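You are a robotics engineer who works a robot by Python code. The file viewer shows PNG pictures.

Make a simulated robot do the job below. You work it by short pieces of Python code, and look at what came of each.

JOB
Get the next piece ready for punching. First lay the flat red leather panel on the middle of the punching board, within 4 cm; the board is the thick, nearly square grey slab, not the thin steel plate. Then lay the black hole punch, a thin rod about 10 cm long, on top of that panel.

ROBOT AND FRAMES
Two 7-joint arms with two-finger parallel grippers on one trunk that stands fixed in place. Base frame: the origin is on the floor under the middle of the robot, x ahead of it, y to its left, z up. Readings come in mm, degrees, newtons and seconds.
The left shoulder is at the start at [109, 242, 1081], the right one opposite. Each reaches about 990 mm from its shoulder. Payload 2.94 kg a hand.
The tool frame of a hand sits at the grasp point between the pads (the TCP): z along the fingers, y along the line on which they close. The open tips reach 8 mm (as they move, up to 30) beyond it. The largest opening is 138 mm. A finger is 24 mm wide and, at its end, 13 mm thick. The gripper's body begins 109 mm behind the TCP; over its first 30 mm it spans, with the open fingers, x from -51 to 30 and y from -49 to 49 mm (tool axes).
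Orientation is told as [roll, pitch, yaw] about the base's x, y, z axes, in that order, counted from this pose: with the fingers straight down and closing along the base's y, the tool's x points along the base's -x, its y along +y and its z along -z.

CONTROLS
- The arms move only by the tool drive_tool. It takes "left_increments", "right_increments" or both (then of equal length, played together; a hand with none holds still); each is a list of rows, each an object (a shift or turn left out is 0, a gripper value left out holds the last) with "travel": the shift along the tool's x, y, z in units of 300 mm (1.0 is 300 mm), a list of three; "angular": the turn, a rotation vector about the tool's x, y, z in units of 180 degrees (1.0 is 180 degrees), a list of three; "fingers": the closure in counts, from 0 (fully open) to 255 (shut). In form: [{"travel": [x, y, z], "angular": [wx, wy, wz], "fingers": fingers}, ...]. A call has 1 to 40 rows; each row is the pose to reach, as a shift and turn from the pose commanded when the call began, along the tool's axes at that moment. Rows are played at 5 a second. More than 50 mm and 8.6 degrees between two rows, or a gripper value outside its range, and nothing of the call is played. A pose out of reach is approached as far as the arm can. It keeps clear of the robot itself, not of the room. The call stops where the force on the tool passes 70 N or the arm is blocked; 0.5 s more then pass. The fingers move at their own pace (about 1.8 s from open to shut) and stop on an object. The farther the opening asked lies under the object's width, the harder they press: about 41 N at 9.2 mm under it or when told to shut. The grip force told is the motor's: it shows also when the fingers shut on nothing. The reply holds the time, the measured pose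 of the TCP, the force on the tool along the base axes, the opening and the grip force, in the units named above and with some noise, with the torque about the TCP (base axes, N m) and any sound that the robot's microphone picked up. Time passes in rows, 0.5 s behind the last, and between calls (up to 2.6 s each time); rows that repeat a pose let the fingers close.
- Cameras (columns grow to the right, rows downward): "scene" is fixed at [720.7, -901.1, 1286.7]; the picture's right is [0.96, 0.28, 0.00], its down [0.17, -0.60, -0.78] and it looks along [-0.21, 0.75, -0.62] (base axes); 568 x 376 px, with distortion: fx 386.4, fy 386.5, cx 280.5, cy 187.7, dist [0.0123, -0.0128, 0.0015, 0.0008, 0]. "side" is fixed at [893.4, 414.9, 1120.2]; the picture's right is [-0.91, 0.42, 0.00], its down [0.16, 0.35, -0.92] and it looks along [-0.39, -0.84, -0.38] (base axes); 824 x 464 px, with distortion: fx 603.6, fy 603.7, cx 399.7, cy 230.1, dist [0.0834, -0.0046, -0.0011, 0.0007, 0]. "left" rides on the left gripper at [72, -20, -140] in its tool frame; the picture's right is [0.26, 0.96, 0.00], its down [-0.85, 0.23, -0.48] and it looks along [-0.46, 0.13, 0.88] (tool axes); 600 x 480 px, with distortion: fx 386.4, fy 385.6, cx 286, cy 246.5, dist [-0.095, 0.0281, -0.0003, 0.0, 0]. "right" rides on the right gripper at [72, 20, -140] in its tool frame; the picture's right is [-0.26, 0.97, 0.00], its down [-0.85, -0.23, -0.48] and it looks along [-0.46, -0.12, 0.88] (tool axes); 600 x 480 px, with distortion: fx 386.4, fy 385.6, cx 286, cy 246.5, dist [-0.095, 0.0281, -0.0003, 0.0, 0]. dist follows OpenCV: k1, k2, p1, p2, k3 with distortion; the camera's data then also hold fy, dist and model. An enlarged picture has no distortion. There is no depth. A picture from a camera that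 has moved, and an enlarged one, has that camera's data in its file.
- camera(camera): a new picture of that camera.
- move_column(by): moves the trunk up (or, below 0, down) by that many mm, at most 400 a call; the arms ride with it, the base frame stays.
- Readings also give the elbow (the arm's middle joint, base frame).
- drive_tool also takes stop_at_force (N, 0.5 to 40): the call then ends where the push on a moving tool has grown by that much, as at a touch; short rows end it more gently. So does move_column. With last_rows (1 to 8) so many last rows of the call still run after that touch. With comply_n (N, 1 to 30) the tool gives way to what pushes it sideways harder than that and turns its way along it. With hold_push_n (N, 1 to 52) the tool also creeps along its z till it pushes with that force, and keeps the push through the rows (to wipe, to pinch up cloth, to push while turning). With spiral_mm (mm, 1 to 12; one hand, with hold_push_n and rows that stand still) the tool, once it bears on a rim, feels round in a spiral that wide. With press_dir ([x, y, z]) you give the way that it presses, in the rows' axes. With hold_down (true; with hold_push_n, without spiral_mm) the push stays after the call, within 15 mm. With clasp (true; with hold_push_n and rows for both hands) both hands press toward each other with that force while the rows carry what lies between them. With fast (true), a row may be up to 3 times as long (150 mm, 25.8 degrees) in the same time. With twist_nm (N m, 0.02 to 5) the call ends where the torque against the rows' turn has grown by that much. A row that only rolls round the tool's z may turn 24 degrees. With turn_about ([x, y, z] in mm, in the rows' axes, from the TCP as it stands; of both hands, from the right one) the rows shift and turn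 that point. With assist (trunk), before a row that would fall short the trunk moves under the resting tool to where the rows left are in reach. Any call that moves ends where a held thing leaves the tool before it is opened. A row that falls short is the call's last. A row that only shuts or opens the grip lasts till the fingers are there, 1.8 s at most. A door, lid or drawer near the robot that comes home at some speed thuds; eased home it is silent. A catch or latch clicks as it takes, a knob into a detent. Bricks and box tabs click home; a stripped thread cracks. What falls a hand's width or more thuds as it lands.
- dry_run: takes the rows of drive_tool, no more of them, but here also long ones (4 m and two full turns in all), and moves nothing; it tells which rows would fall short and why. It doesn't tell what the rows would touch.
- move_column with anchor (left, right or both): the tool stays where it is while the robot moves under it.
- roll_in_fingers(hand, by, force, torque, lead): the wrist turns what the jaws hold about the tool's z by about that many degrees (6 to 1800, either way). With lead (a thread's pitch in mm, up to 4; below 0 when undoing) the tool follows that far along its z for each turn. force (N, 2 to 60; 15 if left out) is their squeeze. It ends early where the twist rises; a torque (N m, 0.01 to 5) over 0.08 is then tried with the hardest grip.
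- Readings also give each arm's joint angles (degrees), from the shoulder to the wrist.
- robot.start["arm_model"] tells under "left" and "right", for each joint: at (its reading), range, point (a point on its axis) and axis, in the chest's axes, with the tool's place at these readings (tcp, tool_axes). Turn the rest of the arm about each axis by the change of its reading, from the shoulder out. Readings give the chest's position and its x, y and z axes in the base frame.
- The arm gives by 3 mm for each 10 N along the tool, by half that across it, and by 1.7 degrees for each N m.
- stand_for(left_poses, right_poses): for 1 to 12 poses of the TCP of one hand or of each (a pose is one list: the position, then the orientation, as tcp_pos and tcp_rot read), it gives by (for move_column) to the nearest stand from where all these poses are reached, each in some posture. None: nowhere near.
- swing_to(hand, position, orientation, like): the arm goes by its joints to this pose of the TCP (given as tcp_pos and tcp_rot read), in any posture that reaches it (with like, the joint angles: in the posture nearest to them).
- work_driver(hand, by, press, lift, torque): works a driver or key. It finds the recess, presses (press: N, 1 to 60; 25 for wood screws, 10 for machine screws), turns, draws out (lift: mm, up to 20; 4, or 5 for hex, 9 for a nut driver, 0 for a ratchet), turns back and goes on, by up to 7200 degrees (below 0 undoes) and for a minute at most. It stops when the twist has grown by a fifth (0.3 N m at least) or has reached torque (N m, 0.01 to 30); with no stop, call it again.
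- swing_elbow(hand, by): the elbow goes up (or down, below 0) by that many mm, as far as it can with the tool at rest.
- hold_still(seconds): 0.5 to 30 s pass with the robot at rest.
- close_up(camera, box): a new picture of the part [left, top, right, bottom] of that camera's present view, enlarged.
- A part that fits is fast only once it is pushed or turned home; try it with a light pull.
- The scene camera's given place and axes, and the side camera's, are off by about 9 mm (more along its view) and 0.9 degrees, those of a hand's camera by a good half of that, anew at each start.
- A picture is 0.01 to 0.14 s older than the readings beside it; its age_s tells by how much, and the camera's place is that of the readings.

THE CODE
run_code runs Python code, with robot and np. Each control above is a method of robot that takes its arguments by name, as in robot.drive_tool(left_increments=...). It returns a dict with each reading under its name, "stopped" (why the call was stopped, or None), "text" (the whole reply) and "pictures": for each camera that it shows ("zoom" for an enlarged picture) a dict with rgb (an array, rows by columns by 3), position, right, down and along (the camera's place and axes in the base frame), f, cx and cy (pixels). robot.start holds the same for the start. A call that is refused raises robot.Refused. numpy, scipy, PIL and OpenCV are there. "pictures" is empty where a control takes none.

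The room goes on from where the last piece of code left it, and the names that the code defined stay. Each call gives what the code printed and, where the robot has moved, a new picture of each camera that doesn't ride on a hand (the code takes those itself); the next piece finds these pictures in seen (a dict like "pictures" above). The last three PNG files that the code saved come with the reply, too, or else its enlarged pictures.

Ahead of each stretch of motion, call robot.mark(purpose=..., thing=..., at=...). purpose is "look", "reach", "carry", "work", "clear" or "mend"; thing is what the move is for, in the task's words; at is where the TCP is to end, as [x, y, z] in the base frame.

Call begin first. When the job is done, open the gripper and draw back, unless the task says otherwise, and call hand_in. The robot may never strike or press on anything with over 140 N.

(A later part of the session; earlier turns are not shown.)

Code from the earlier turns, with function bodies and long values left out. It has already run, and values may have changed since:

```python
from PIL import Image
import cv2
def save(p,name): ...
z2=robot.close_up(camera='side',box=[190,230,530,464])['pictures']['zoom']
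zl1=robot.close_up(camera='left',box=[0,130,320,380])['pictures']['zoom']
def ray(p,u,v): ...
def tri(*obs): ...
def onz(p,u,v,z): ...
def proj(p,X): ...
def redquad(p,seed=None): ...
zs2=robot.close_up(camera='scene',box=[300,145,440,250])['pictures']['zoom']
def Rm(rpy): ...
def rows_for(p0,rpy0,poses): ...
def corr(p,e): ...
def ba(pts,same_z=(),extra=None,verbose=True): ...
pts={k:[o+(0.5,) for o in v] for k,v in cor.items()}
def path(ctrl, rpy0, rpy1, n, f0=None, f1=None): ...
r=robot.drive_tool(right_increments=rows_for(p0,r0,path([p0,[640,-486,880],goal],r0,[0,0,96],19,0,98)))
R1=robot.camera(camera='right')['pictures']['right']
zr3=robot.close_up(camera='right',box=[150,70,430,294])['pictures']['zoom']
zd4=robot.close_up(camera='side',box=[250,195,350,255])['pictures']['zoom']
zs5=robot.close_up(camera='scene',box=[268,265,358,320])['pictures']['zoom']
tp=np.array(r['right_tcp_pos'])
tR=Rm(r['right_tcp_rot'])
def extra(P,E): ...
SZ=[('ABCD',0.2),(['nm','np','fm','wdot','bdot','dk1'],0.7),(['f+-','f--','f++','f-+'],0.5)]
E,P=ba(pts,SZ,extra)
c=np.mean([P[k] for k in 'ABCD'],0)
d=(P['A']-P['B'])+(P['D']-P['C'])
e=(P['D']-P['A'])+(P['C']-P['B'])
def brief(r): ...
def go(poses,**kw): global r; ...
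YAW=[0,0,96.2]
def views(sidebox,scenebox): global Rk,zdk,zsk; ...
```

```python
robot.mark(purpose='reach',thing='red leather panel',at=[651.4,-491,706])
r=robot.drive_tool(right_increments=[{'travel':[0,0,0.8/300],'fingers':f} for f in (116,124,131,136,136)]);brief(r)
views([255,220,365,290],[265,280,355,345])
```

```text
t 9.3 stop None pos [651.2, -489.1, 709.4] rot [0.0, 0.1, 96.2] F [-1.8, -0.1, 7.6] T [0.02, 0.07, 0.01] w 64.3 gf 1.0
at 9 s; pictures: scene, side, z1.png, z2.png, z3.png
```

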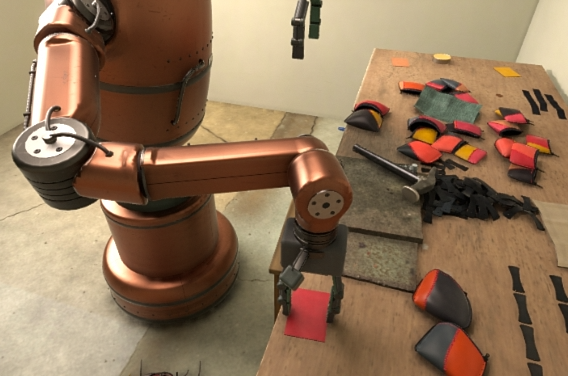

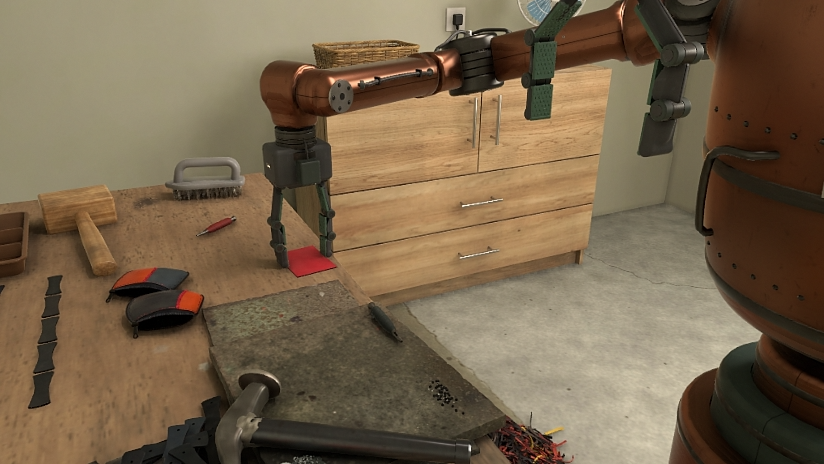

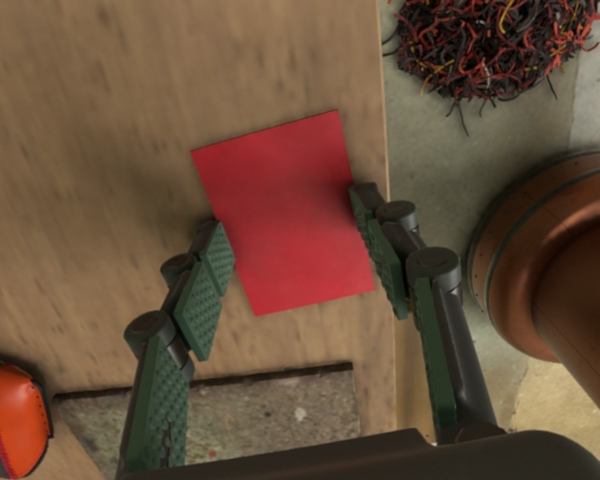

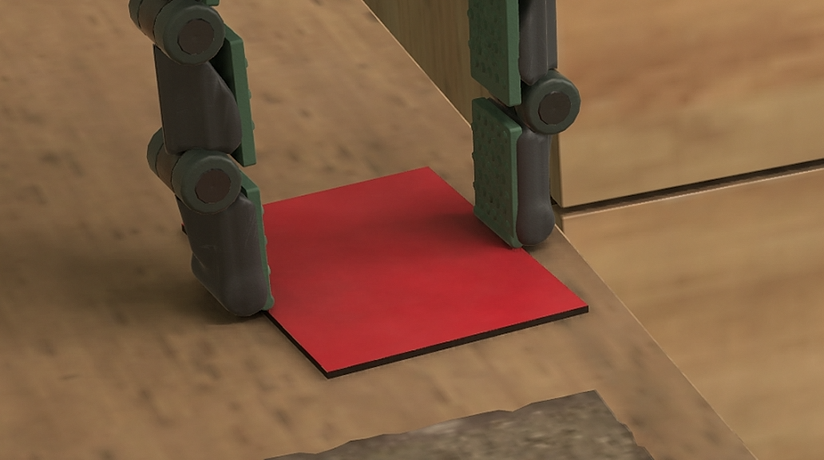

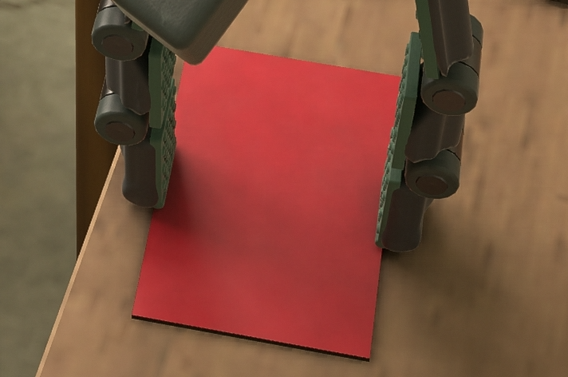

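```python
a=robot.close_up(camera='side',box=[500,70,690,170])['pictures']['zoom']; save(a,'z1.png')
b=robot.close_up(camera='scene',box=[270,15,350,68])['pictures']['zoom']; save(b,'z2.png')
c1=robot.close_up(camera='right',box=[170,205,270,285])['pictures']['zoom']
c2=robot.close_up(camera='right',box=[315,165,415,245])['pictures']['zoom']
Image.fromarray(np.hstack([c1['rgb'],c2['rgb']])).save('z3.png')
```

```text
at 9 s; pictures: z1.png, z2.png, z3.png
```

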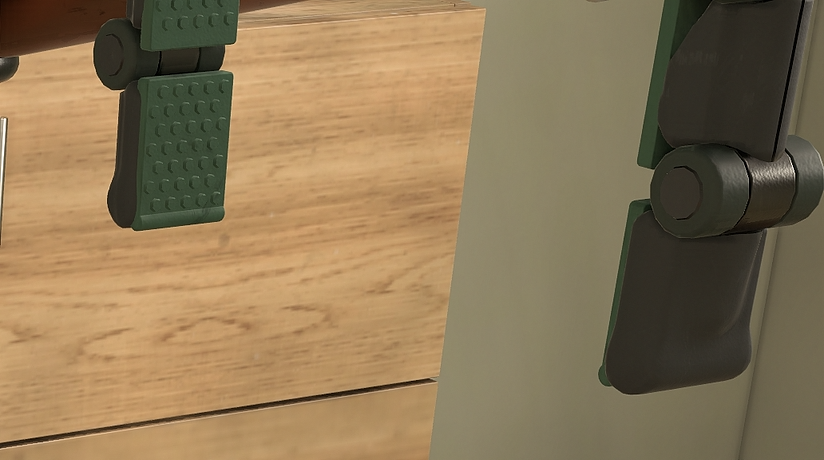

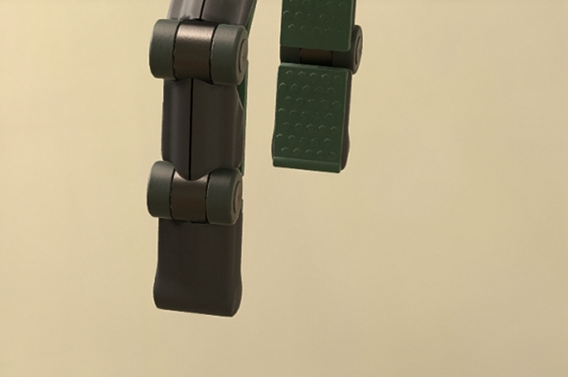

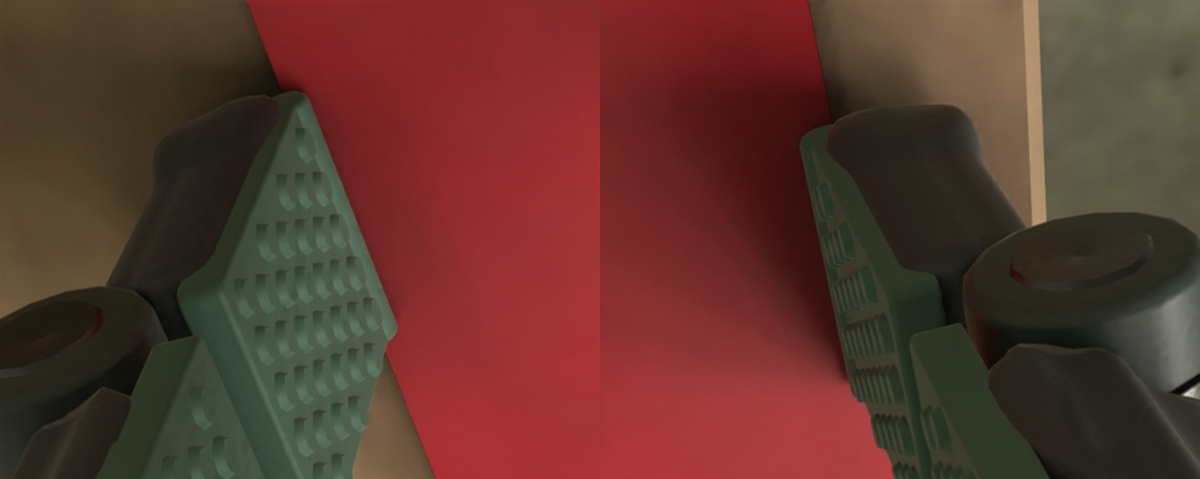

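```python
a=robot.close_up(camera='side',box=[265,245,345,285])['pictures']['zoom']
print(a['f'])
im=Image.fromarray(a['rgb']);im.resize((1648,920),Image.LANCZOS).save('z1.png')
b=robot.close_up(camera='scene',box=[275,298,345,345])['pictures']['zoom'];print(b['f'])
Image.fromarray(b['rgb']).resize((1136,754),Image.LANCZOS).save('z2.png')
```

```text
6251.9
3108.7
at 9 s; pictures: z1.png, z2.png
```

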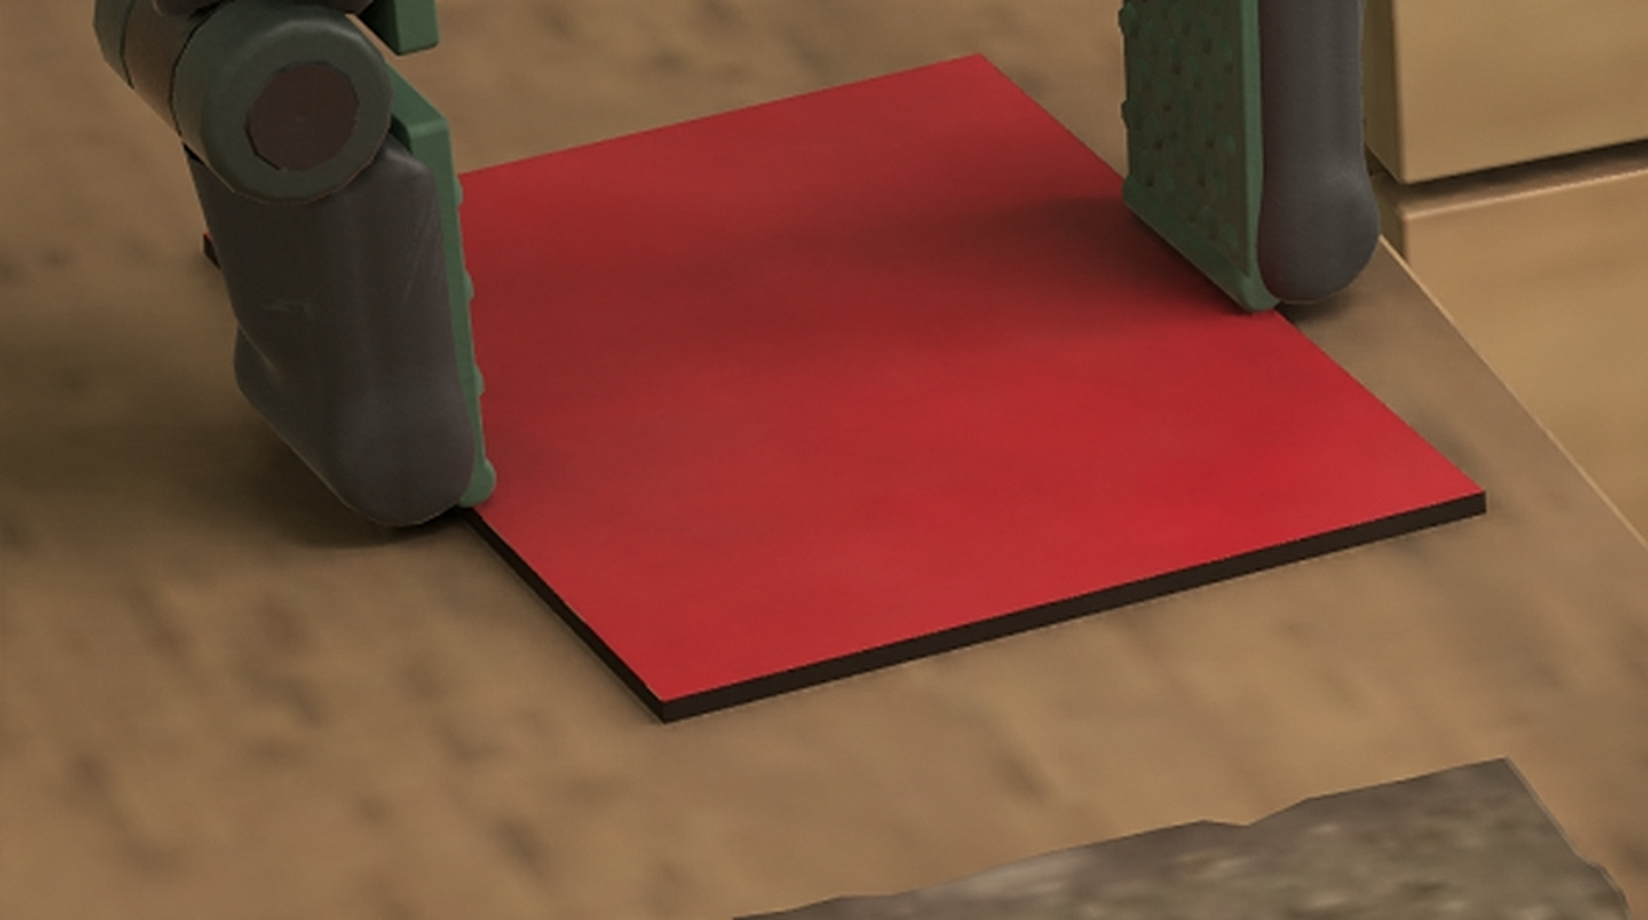

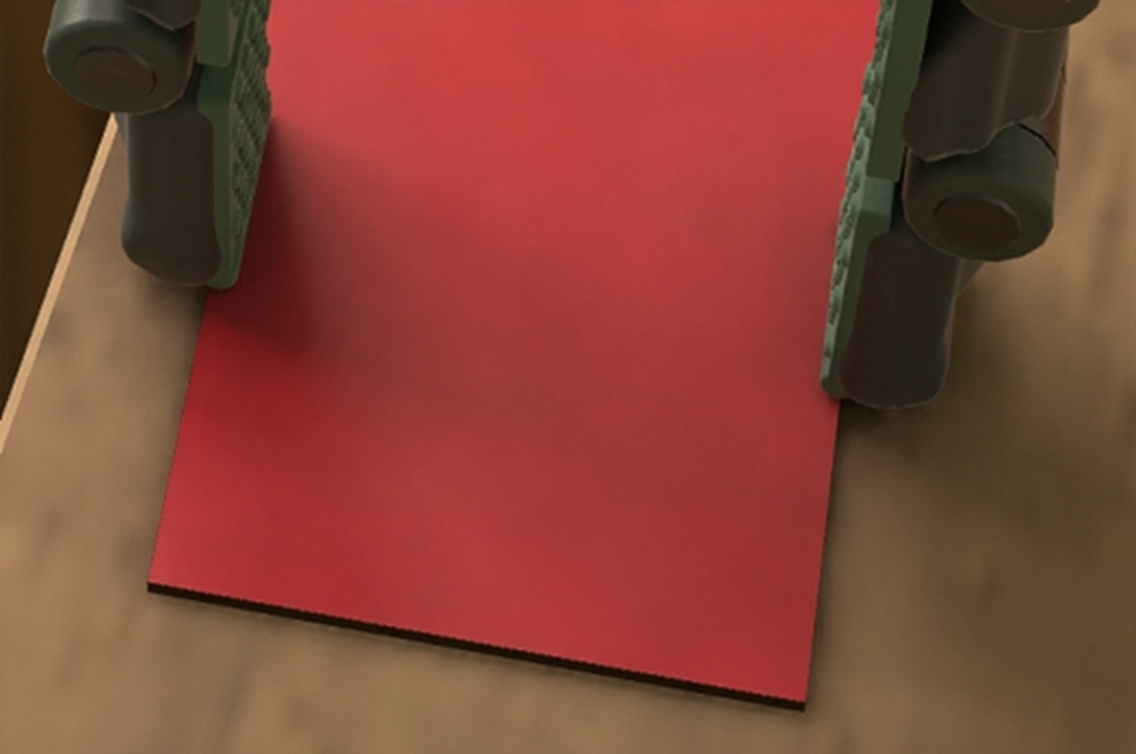

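```python
robot.mark(purpose='mend',thing='red leather panel',at=[651,-489,706])
r=robot.drive_tool(right_increments=[{'travel':[0,0,dz/300],'fingers':f} for dz,f in ((-5,136),(-6,124),(-6,113),(-3,113),(0,113),(1.5,113))]);brief(r)
views([265,240,345,285],[275,298,345,345])
```

```text
t 10.8 stop None pos [650.7, -489.3, 707.4] rot [0.0, 0.1, 96.2] F [-1.5, 0.7, 3.7] T [0.08, 0.05, 0.02] w 76.5 gf 0.1
at 11 s; pictures: scene, side, z1.png, z2.png, z3.png
```

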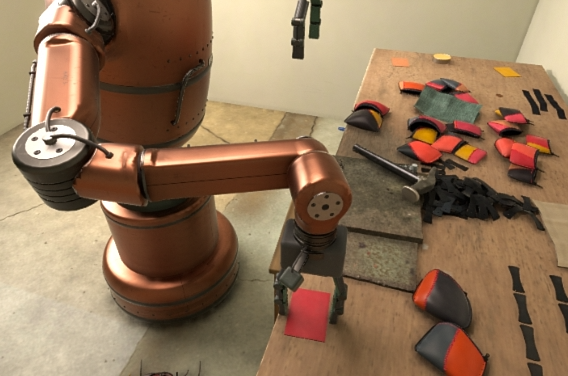

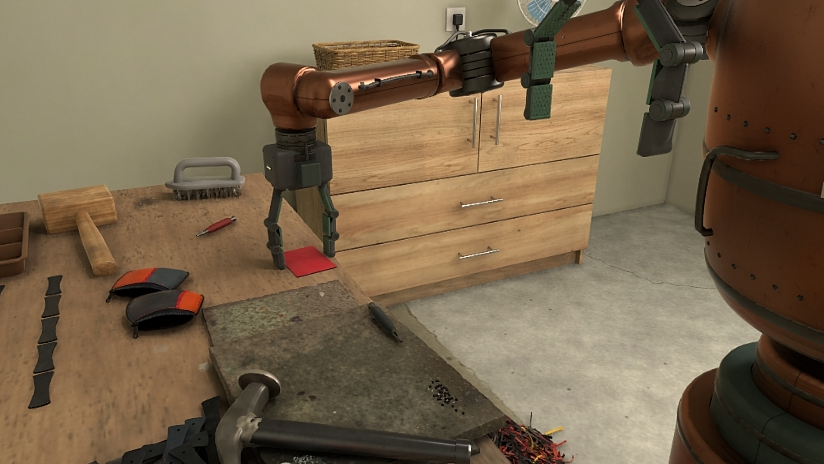

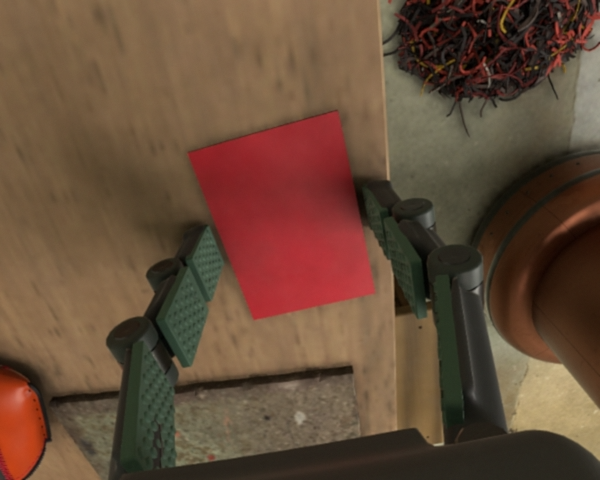

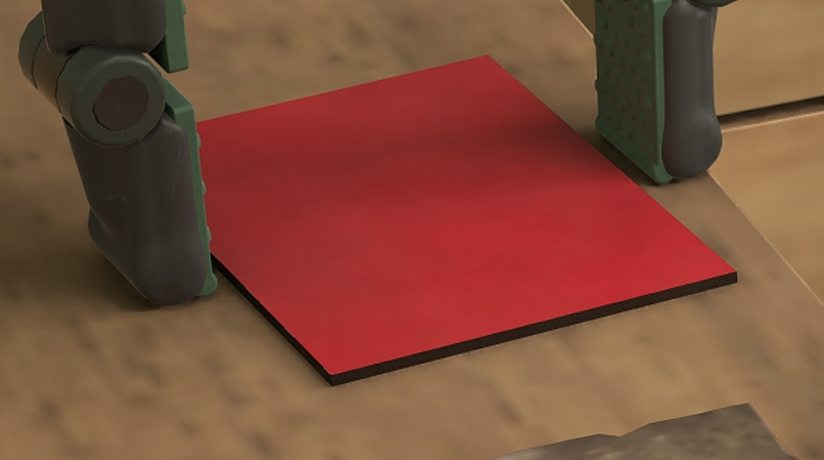

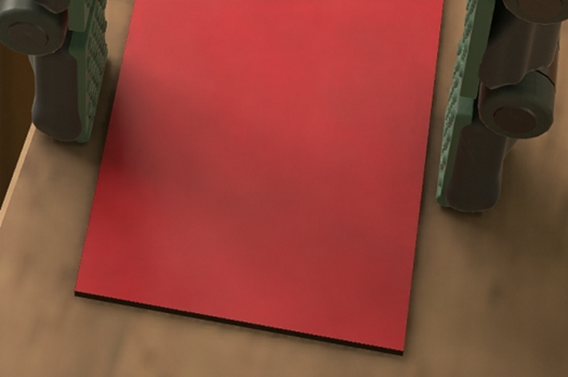

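```python
robot.mark(purpose='reach',thing='red leather panel',at=[651,-489,707])
r=robot.drive_tool(right_increments=[{'travel':[0,0,dz/300],'fingers':f} for dz,f in ((1.5,113),(2,121),(2,128),(2,128))]);brief(r)
views([265,240,345,285],[275,298,345,345])
```

```text
t 12.0 stop None pos [651.5, -490.1, 708.0] rot [0.0, 0.0, 96.2] F [-1.0, 1.6, 11.0] T [0.01, 0.09, -0.02] w 69.5 gf 3.2
at 12 s; pictures: scene, side, z1.png, z2.png, z3.png
```

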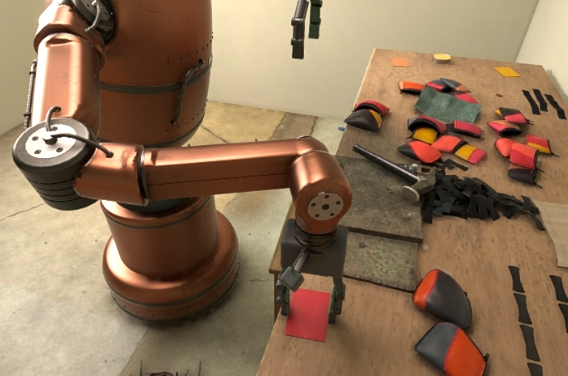

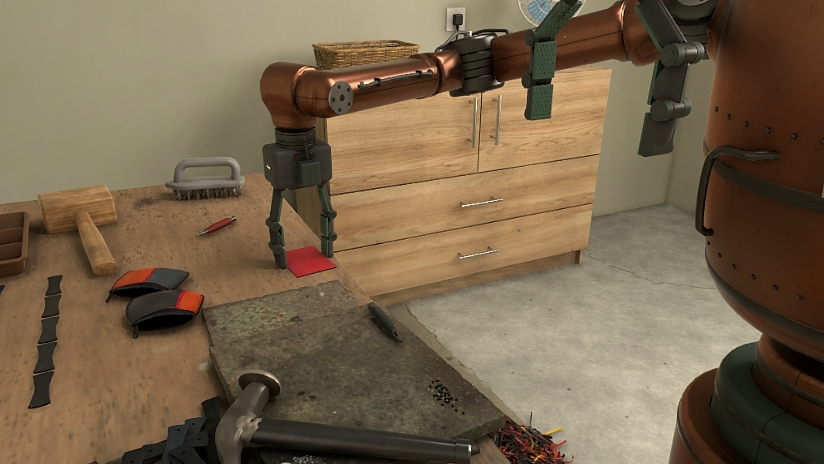

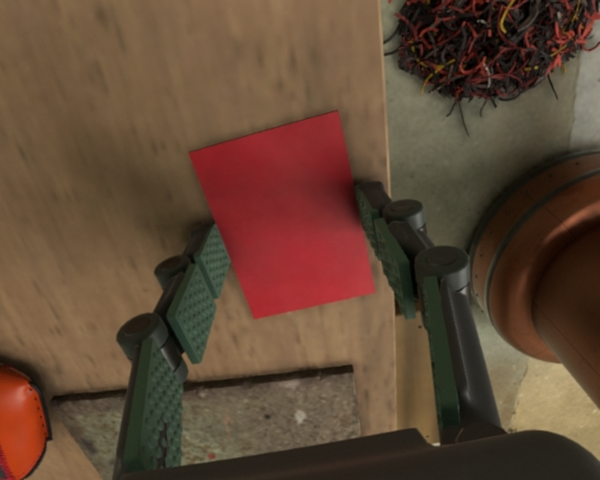

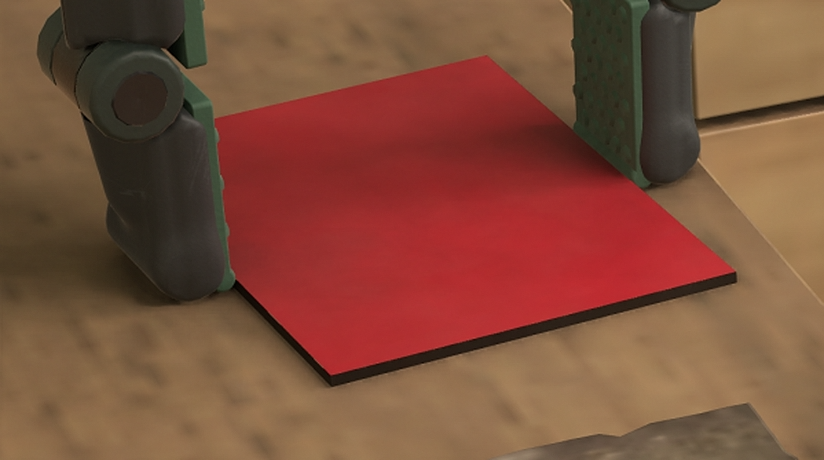

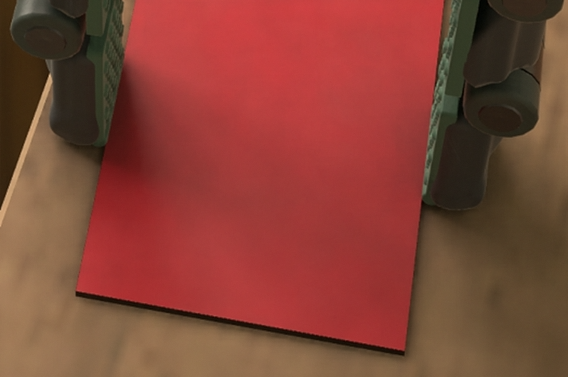

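```python
Rg=Rk
robot.mark(purpose='carry',thing='red leather panel',at=[712,-128,731])
r=robot.drive_tool(right_increments=[{'travel':[0,0,-dz/300]} for dz in (2,5,9,15,21,25)]);brief(r)
views([255,220,365,290],[265,275,355,345])
print(redquad(Rg).tolist(),redquad(Rk).tolist())
```

```text
t 13.5 stop stopped in row 6 (right hand): the held thing left the tool; the commanded pose is now the measured one pos [651.4, -488.7, 724.8] rot [0.0, 0.0, 96.2] F [-0.1, 0.6, -0.1] T [0.0, -0.02, -0.03] w 68.6 gf 0.0
[[227, 213], [254, 317], [373, 291], [355, 232]] [[331, 107], [196, 145], [255, 300], [366, 275], [328, 186], [265, 186], [329, 173]]
at 13 s; pictures: scene, side, z1.png, z2.png, z3.png
```

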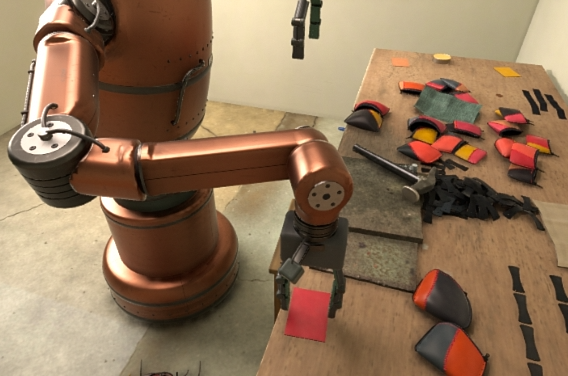

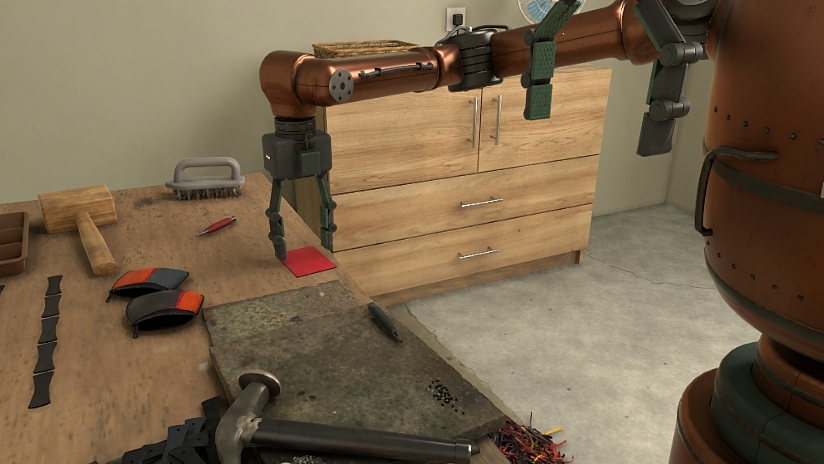

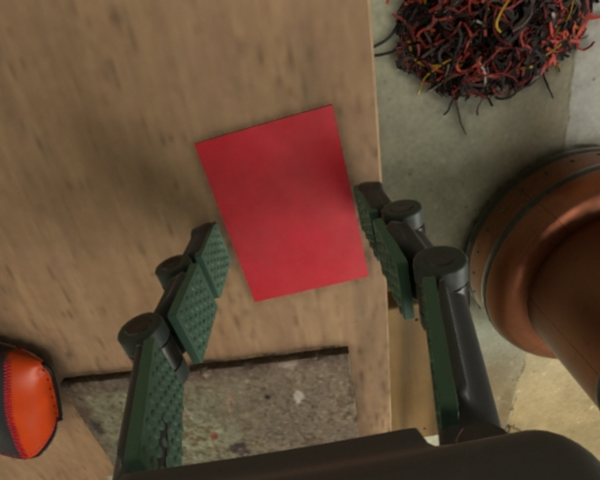

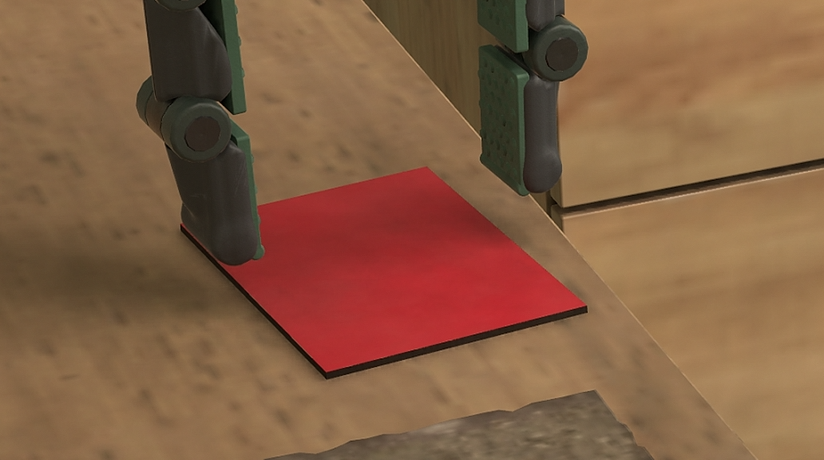

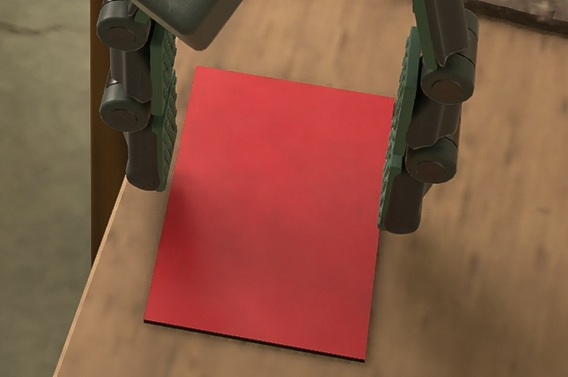

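```python
zr4=robot.close_up(camera='right',box=[160,90,440,314])['pictures']['zoom'];zr4['cam']='right'
Image.fromarray(zr4['rgb']).resize((1200,960),Image.LANCZOS).save('z1.png')
def redquad(p,thr=1.9):
    im=cv2.GaussianBlur(p['rgb'],(3,3),0).astype(float)
    m=((im[...,0]>60)&(im[...,0]>thr*im[...,1])&(im[...,1]-im[...,2]<18)).astype(np.uint8)
    cs,_=cv2.findContours(m,cv2.RETR_EXTERNAL,cv2.CHAIN_APPROX_NONE)
    c=cv2.convexHull(max(cs,key=cv2.contourArea))
    return cv2.approxPolyDP(c,0.03*cv2.arcLength(c,True),True).reshape(-1,2)
cr=corr(zr4,E['right'])
for u,v in redquad(zr4): print(u,v,onz(cr,u,v,678))
for v in (20,100,160):
    row=zr4['rgb'][v,450:485].astype(int)
    print(v,[(450+i,int(x[0]),int(x[0]-x[1])) for i,x in enumerate(row)])
    print([ (u,onz(cr,u,v,676)[:2].tolist()) for u in (455,460,465,470,475)])
```

```text
366 36 [ 621.2 -540.2  678. ]
440 397 [ 610.7 -440.6  678. ]
206 451 [ 679.8 -433.   678. ]
76 121 [ 690.9 -532.4  678. ]
20 [(450, 141, 28), (451, 142, 28), (452, 142, 28), (453, 141, 28), (454, 140, 28), (455, 140, 29), (456, 152, 30), (457, 162, 31), (458, 163, 31), (459, 161, 31), (460, 162, 29), (461, 151, 23), (462, 127, 14), (463, 119, 7), (464, 119, 5), (465, 119, 5), (466, 119, 5), (467, 119, 5), (468, 119, 5), (469, 120, 5), (470, 121, 4), (471, 120, 5), (472, 121, 4), (473, 123, 4), (474, 121, 4), (475, 123, 4), (476, 123, 4), (477, 124, 4), (478, 124, 4), (479, 123, 4), (480, 126, 4), (481, 127, 5), (482, 126, 5), (483, 124, 4), (484, 120, 4)]
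[(455, [600.8, -540.0]), (460, [599.7, -539.8]), (465, [598.5, -539.7]), (470, [597.4, -539.5]), (475, [596.3, -539.3])]
100 [(450, 141, 29), (451, 140, 29), (452, 141, 29), (453, 141, 29), (454, 141, 28), (455, 142, 29), (456, 142, 30), (457, 143, 30), (458, 143, 30), (459, 143, 30), (460, 162, 30), (461, 172, 29), (462, 171, 30), (463, 168, 29), (464, 166, 27), (465, 145, 19), (466, 117, 11), (467, 108, 6), (468, 110, 4), (469, 110, 4), (470, 110, 4), (471, 110, 4), (472, 111, 4), (473, 111, 4), (474, 112, 4), (475, 114, 4), (476, 115, 5), (477, 114, 4), (478, 115, 4), (479, 116, 5), (480, 119, 5), (481, 120, 5), (482, 121, 5), (483, 121, 4), (484, 119, 4)]
[(455, [601.7, -522.2]), (460, [600.6, -522.0]), (465, [599.4, -521.8]), (470, [598.2, -521.6]), (475, [597.1, -521.4])]
160 [(450, 135, 25), (451, 137, 25), (452, 138, 27), (453, 141, 27), (454, 140, 27), (455, 139, 26), (456, 140, 27), (457, 142, 28), (458, 141, 27), (459, 141, 27), (460, 143, 27), (461, 142, 27), (462, 144, 27), (463, 162, 29), (464, 176, 30), (465, 175, 30), (466, 174, 29), (467, 170, 25), (468, 143, 18), (469, 118, 11), (470, 113, 6), (471, 109, 4), (472, 108, 4), (473, 106, 3), (474, 107, 4), (475, 106, 4), (476, 105, 3), (477, 107, 3), (478, 106, 4), (479, 108, 4), (480, 108, 5), (481, 108, 4), (482, 108, 4), (483, 107, 4), (484, 107, 4)]
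[(455, [602.5, -507.7]), (460, [601.3, -507.5]), (465, [600.1, -507.3]), (470, [598.9, -507.1]), (475, [597.7, -506.9])]
at 13 s; pictures: z1.png
```

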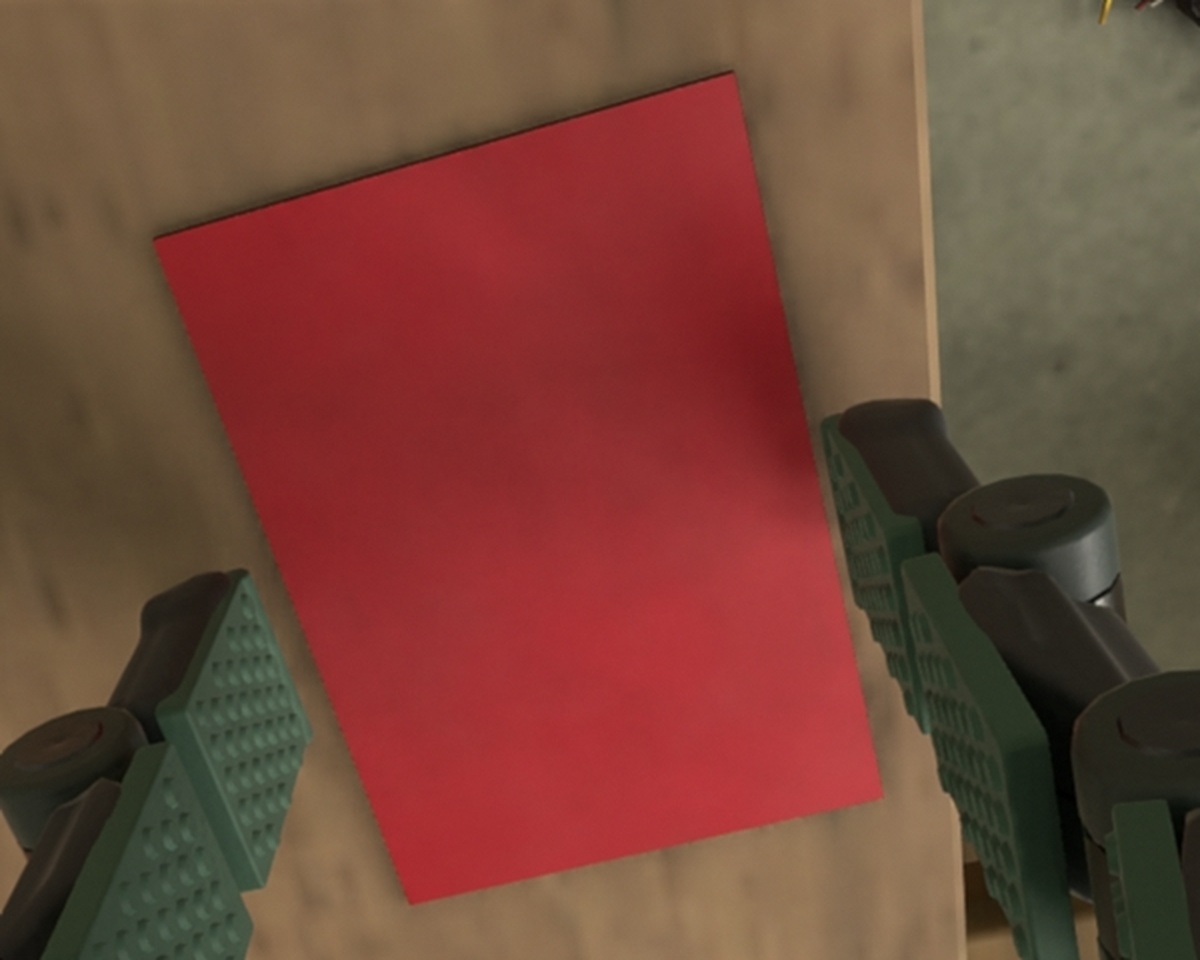

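```python
robot.mark(purpose='mend',thing='red leather panel',at=[651,-487,707])
poses=[([651,-487.5,z],YAW,113) for z in (721,714,708.5,705.8)]
poses+=path([[651,-487.5,705.8],[608,-487.5,705.8]],YAW,[0,0,90],9,113,113)
robot.mark(purpose='work',thing='red leather panel',at=[608,-487.5,707])
go(poses)
views([265,220,385,290],[250,275,345,345])
cr=corr(Rk,E['right'])
for u,v in redquad(Rk): print(u,v,onz(cr,u,v,678))
```

```text
t 16.4 stop None pos [608.6, -487.9, 708.4] rot [-0.7, -0.1, 90.0] F [0.9, 0.3, 5.1] T [0.04, -0.25, -0.01] w 77.2 gf 1.6
315 111 [ 583.8 -538.1  678. ]
359 291 [ 582.5 -438.4  678. ]
241 318 [ 651.7 -437.5  678. ]
170 154 [ 652.9 -537.5  678. ]
at 16 s; pictures: scene, side, z1.png, z2.png, z3.png
```

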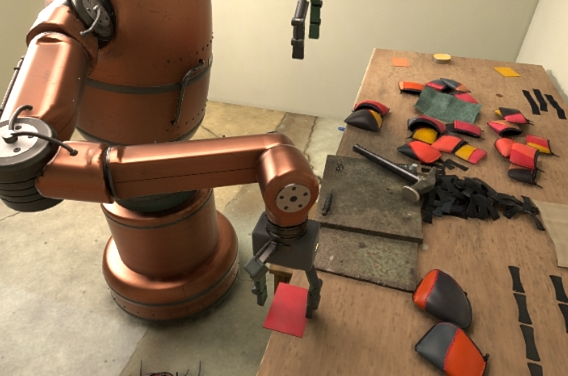

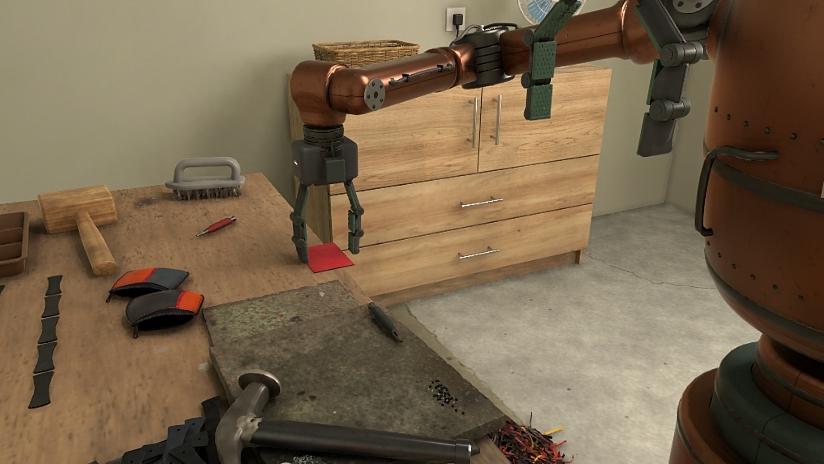

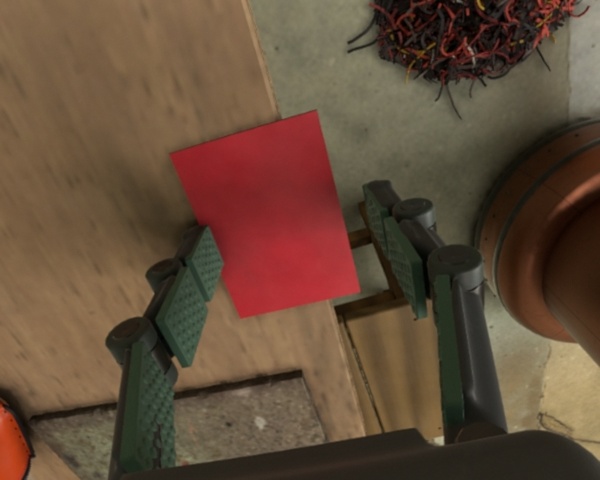

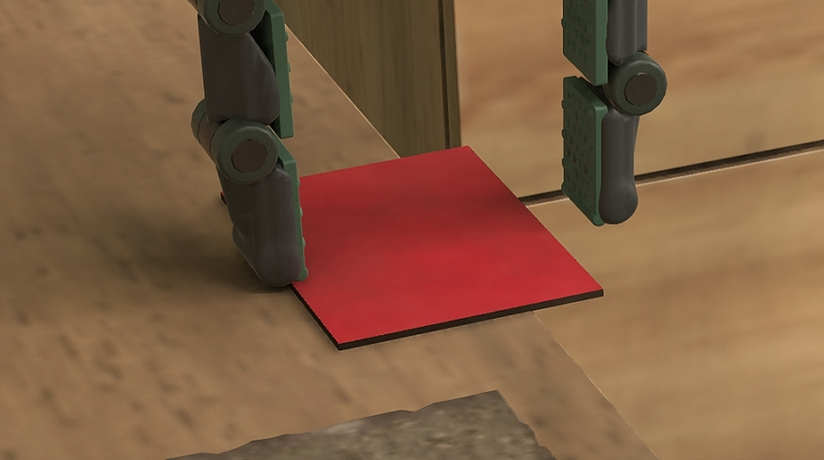

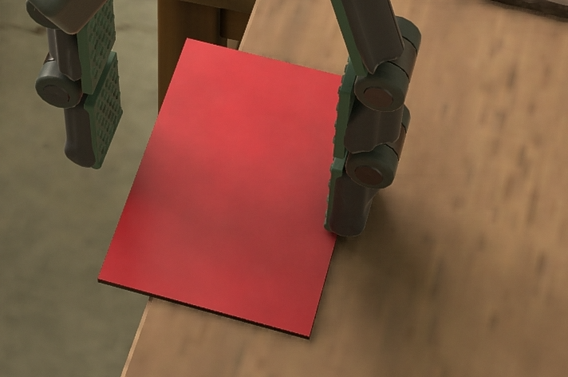

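```python
cmd=np.array([608,-487.5,705.8]);cmdr=[0,0,90]
def goc(poses,**kw):
    # rows counted from the last commanded pose
    global r,cmd,cmdr
    r=robot.drive_tool(right_increments=rows_for(cmd,cmdr,poses),**kw);brief(r)
    if r['stopped']: cmd,cmdr=np.array(r['right_tcp_pos']),list(r['right_tcp_rot'])
    else: cmd,cmdr=np.array(poses[-1][0],float),list(poses[-1][1])
    return r
robot.mark(purpose='reach',thing='red leather panel',at=[585,-488,697])
poses=[([x,-487.5,z],[0,0,90],113) for x,z in ((605.5,705.8),(602.5,705.8),(601,705.8),(601,710),(601,717))]
poses+=path([[601,-487.5,717],[598,-487.7,727],[585,-488,716]],[0,0,90],[0,0,0.7],17,113,42)
goc(poses)
views([265,200,405,290],[240,265,345,350])
cr=corr(Rk,E['right'])
for u,v in redquad(Rk): print(u,v,onz(cr,u,v,678))
cs=corr(zsk,E['scene'])
for u,v in redquad(zsk): print(u,v,onz(cs,u,v,678))
```

```text
t 21.4 stop None pos [583.7, -488.3, 716.5] rot [-0.1, -0.2, 0.7] F [-0.3, -0.1, -0.2] T [-0.02, -0.01, 0.03] w 114.5 gf 0.0
381 177 [ 573.4 -440.6  678. ]
398 289 [ 642.6 -440.4  678. ]
233 322 [ 641.4 -539.9  678. ]
193 224 [ 574.  -539.4  678. ]
206 71 [ 571.9 -438.9  678. ]
363 111 [ 642.4 -439.1  678. ]
304 316 [ 643.4 -538.7  678. ]
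180 283 [ 593.5 -539.5  678. ]
173 159 [ 572.7 -486.2  678. ]
at 21 s; pictures: scene, side, z1.png, z2.png, z3.png
```

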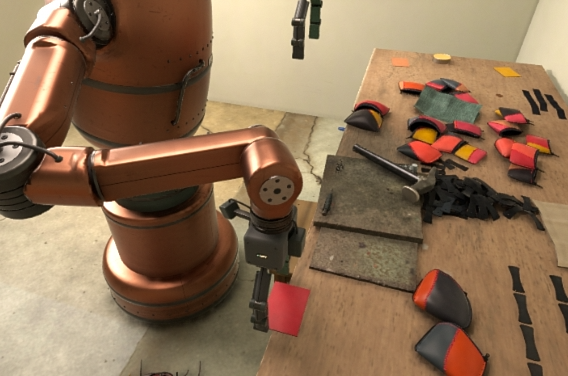

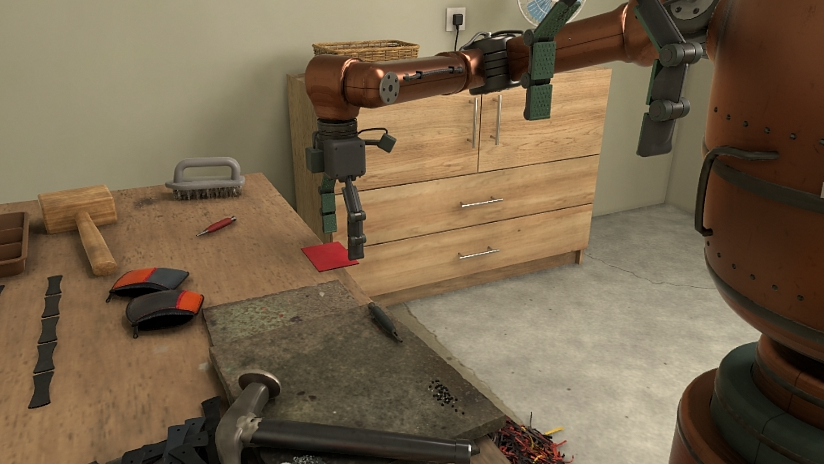

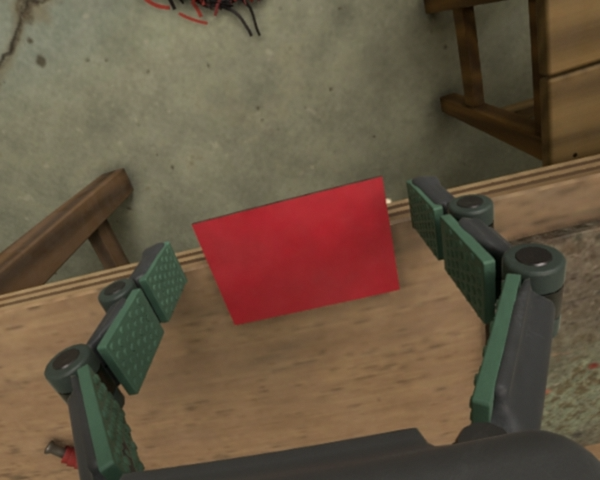

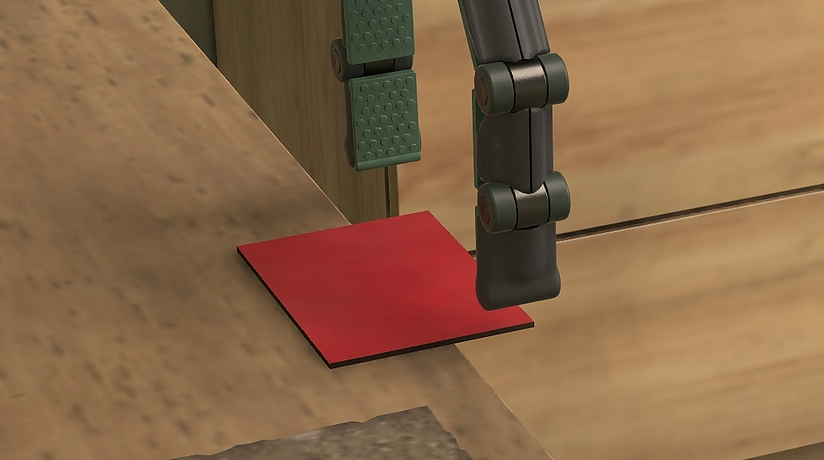

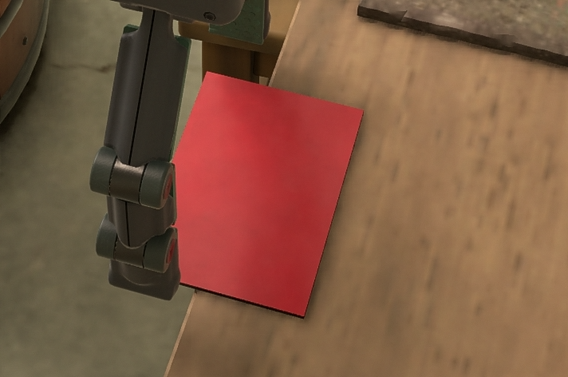

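```python
robot.mark(purpose='reach',thing='red leather panel',at=[584.5,-489.5,696.5])
goc(path([cmd,[584.5,-489.3,696.3]],cmdr,[0,0,0.3],5,42,57))
views([290,225,390,290],[240,275,330,345])
cr=corr(Rk,E['right'])
for u,v in redquad(Rk): print(u,v,onz(cr,u,v,678))
```

```text
t 22.8 stop None pos [584.2, -489.6, 696.0] rot [0.0, 0.0, 0.4] F [-0.1, 0.2, 0.4] T [-0.02, 0.0, -0.02] w 106.6 gf 0.1
394 190 [ 574.6 -439.7  678. ]
410 309 [ 644.3 -440.   678. ]
233 345 [ 643.5 -539.9  678. ]
188 241 [ 574.8 -539.3  678. ]
at 23 s; pictures: scene, side, z1.png, z2.png, z3.png
```

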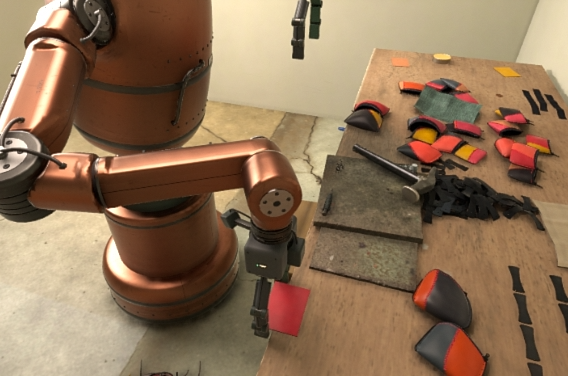

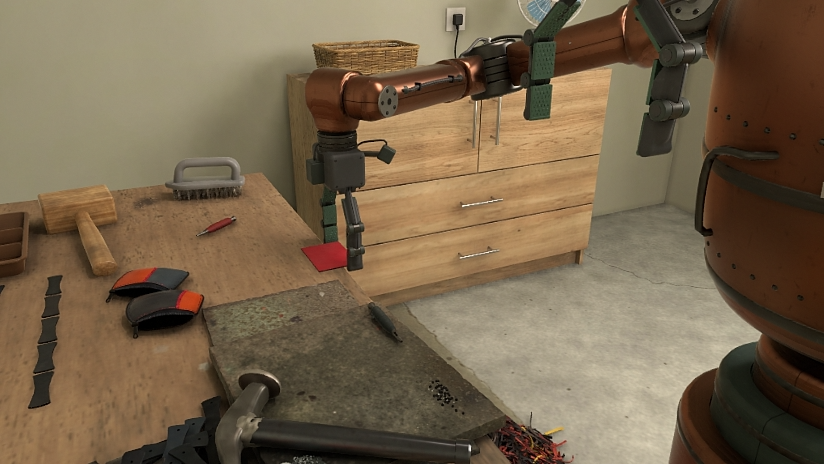

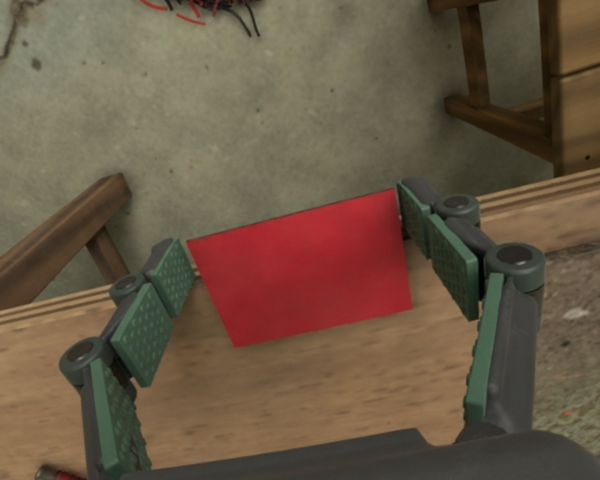

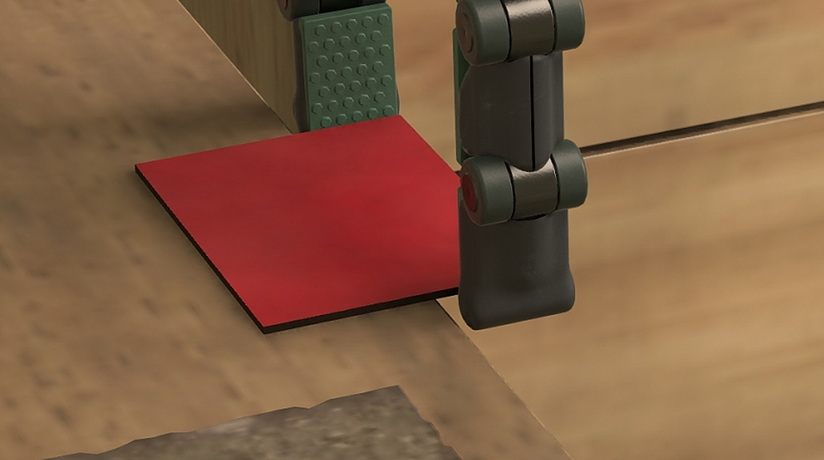

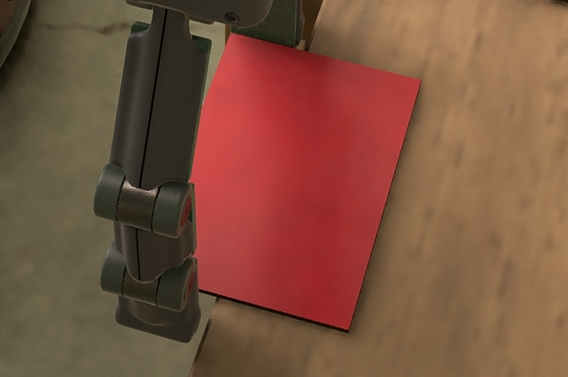

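```python
cl=corr(zl1,E['left'])
print('board corners',[onz(cl,u,v,699).tolist() for u,v in ((96,30),(529,105),(476,378),(490,300),(130,325),(240,343))])
print('hammer face',tri((cl,277,338),(corr(zs2,E['scene']),425,178),(corr(z2,E['side']),214,302)))
print('handle end',tri((cl,556,220),(corr(zs2,E['scene']),232,10),(corr(z2,E['side']),630,430)))
print('handle head',tri((cl,360,375),(corr(zs2,E['scene']),455,122),(corr(z2,E['side']),210,393)))
goc([(cmd,cmdr,f) for f in (65,71,77,77)])
if r['right_gripper_force']>5:
    Rg=robot.camera(camera='right')['pictures']['right']
    robot.mark(purpose='carry',thing='red leather panel',at=[686,-129,725])
    goc(path([cmd,[584.5,-489.3,720],[588,-482,738]],cmdr,cmdr,6))
views([270,190,400,290],[240,255,340,345])
print(redquad(Rg).tolist(),redquad(Rk).tolist())
```

```text
board corners [[607.4, -270.4, 699.0], [581.9, 4.0, 699.0], [818.2, 22.8, 699.0], [740.0, 15.7, 699.0], [838.7, -250.7, 699.0], [833.6, -166.3, 699.0]]
hammer face (array([ 805. , -134.5,  715.6]), [0.9, 0.8, 0.3])
handle end (array([651.7,  42.3, 711.5]), [1.6, 2.7, 3.1])
handle head (array([822.9, -66.5, 715.5]), [2.2, 1.4, 1.7])
t 24.0 stop None pos [584.2, -489.1, 696.8] rot [0.0, 0.0, 0.4] F [-0.3, -0.4, 1.6] T [0.03, 0.0, 0.0] w 100.1 gf 13.1
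t 25.9 stop stopped in row 6 (right hand): the held thing left the tool; the commanded pose is now the measured one pos [588.1, -482.0, 737.2] rot [0.0, 0.0, 0.4] F [0.2, -0.6, 1.1] T [0.01, 0.03, -0.02] w 96.1 gf 0.0
[[390, 190], [408, 309], [231, 345], [186, 242]] [[360, 158], [380, 264], [228, 298], [189, 203]]
at 26 s; pictures: scene, side, z1.png, z2.png, z3.png
```

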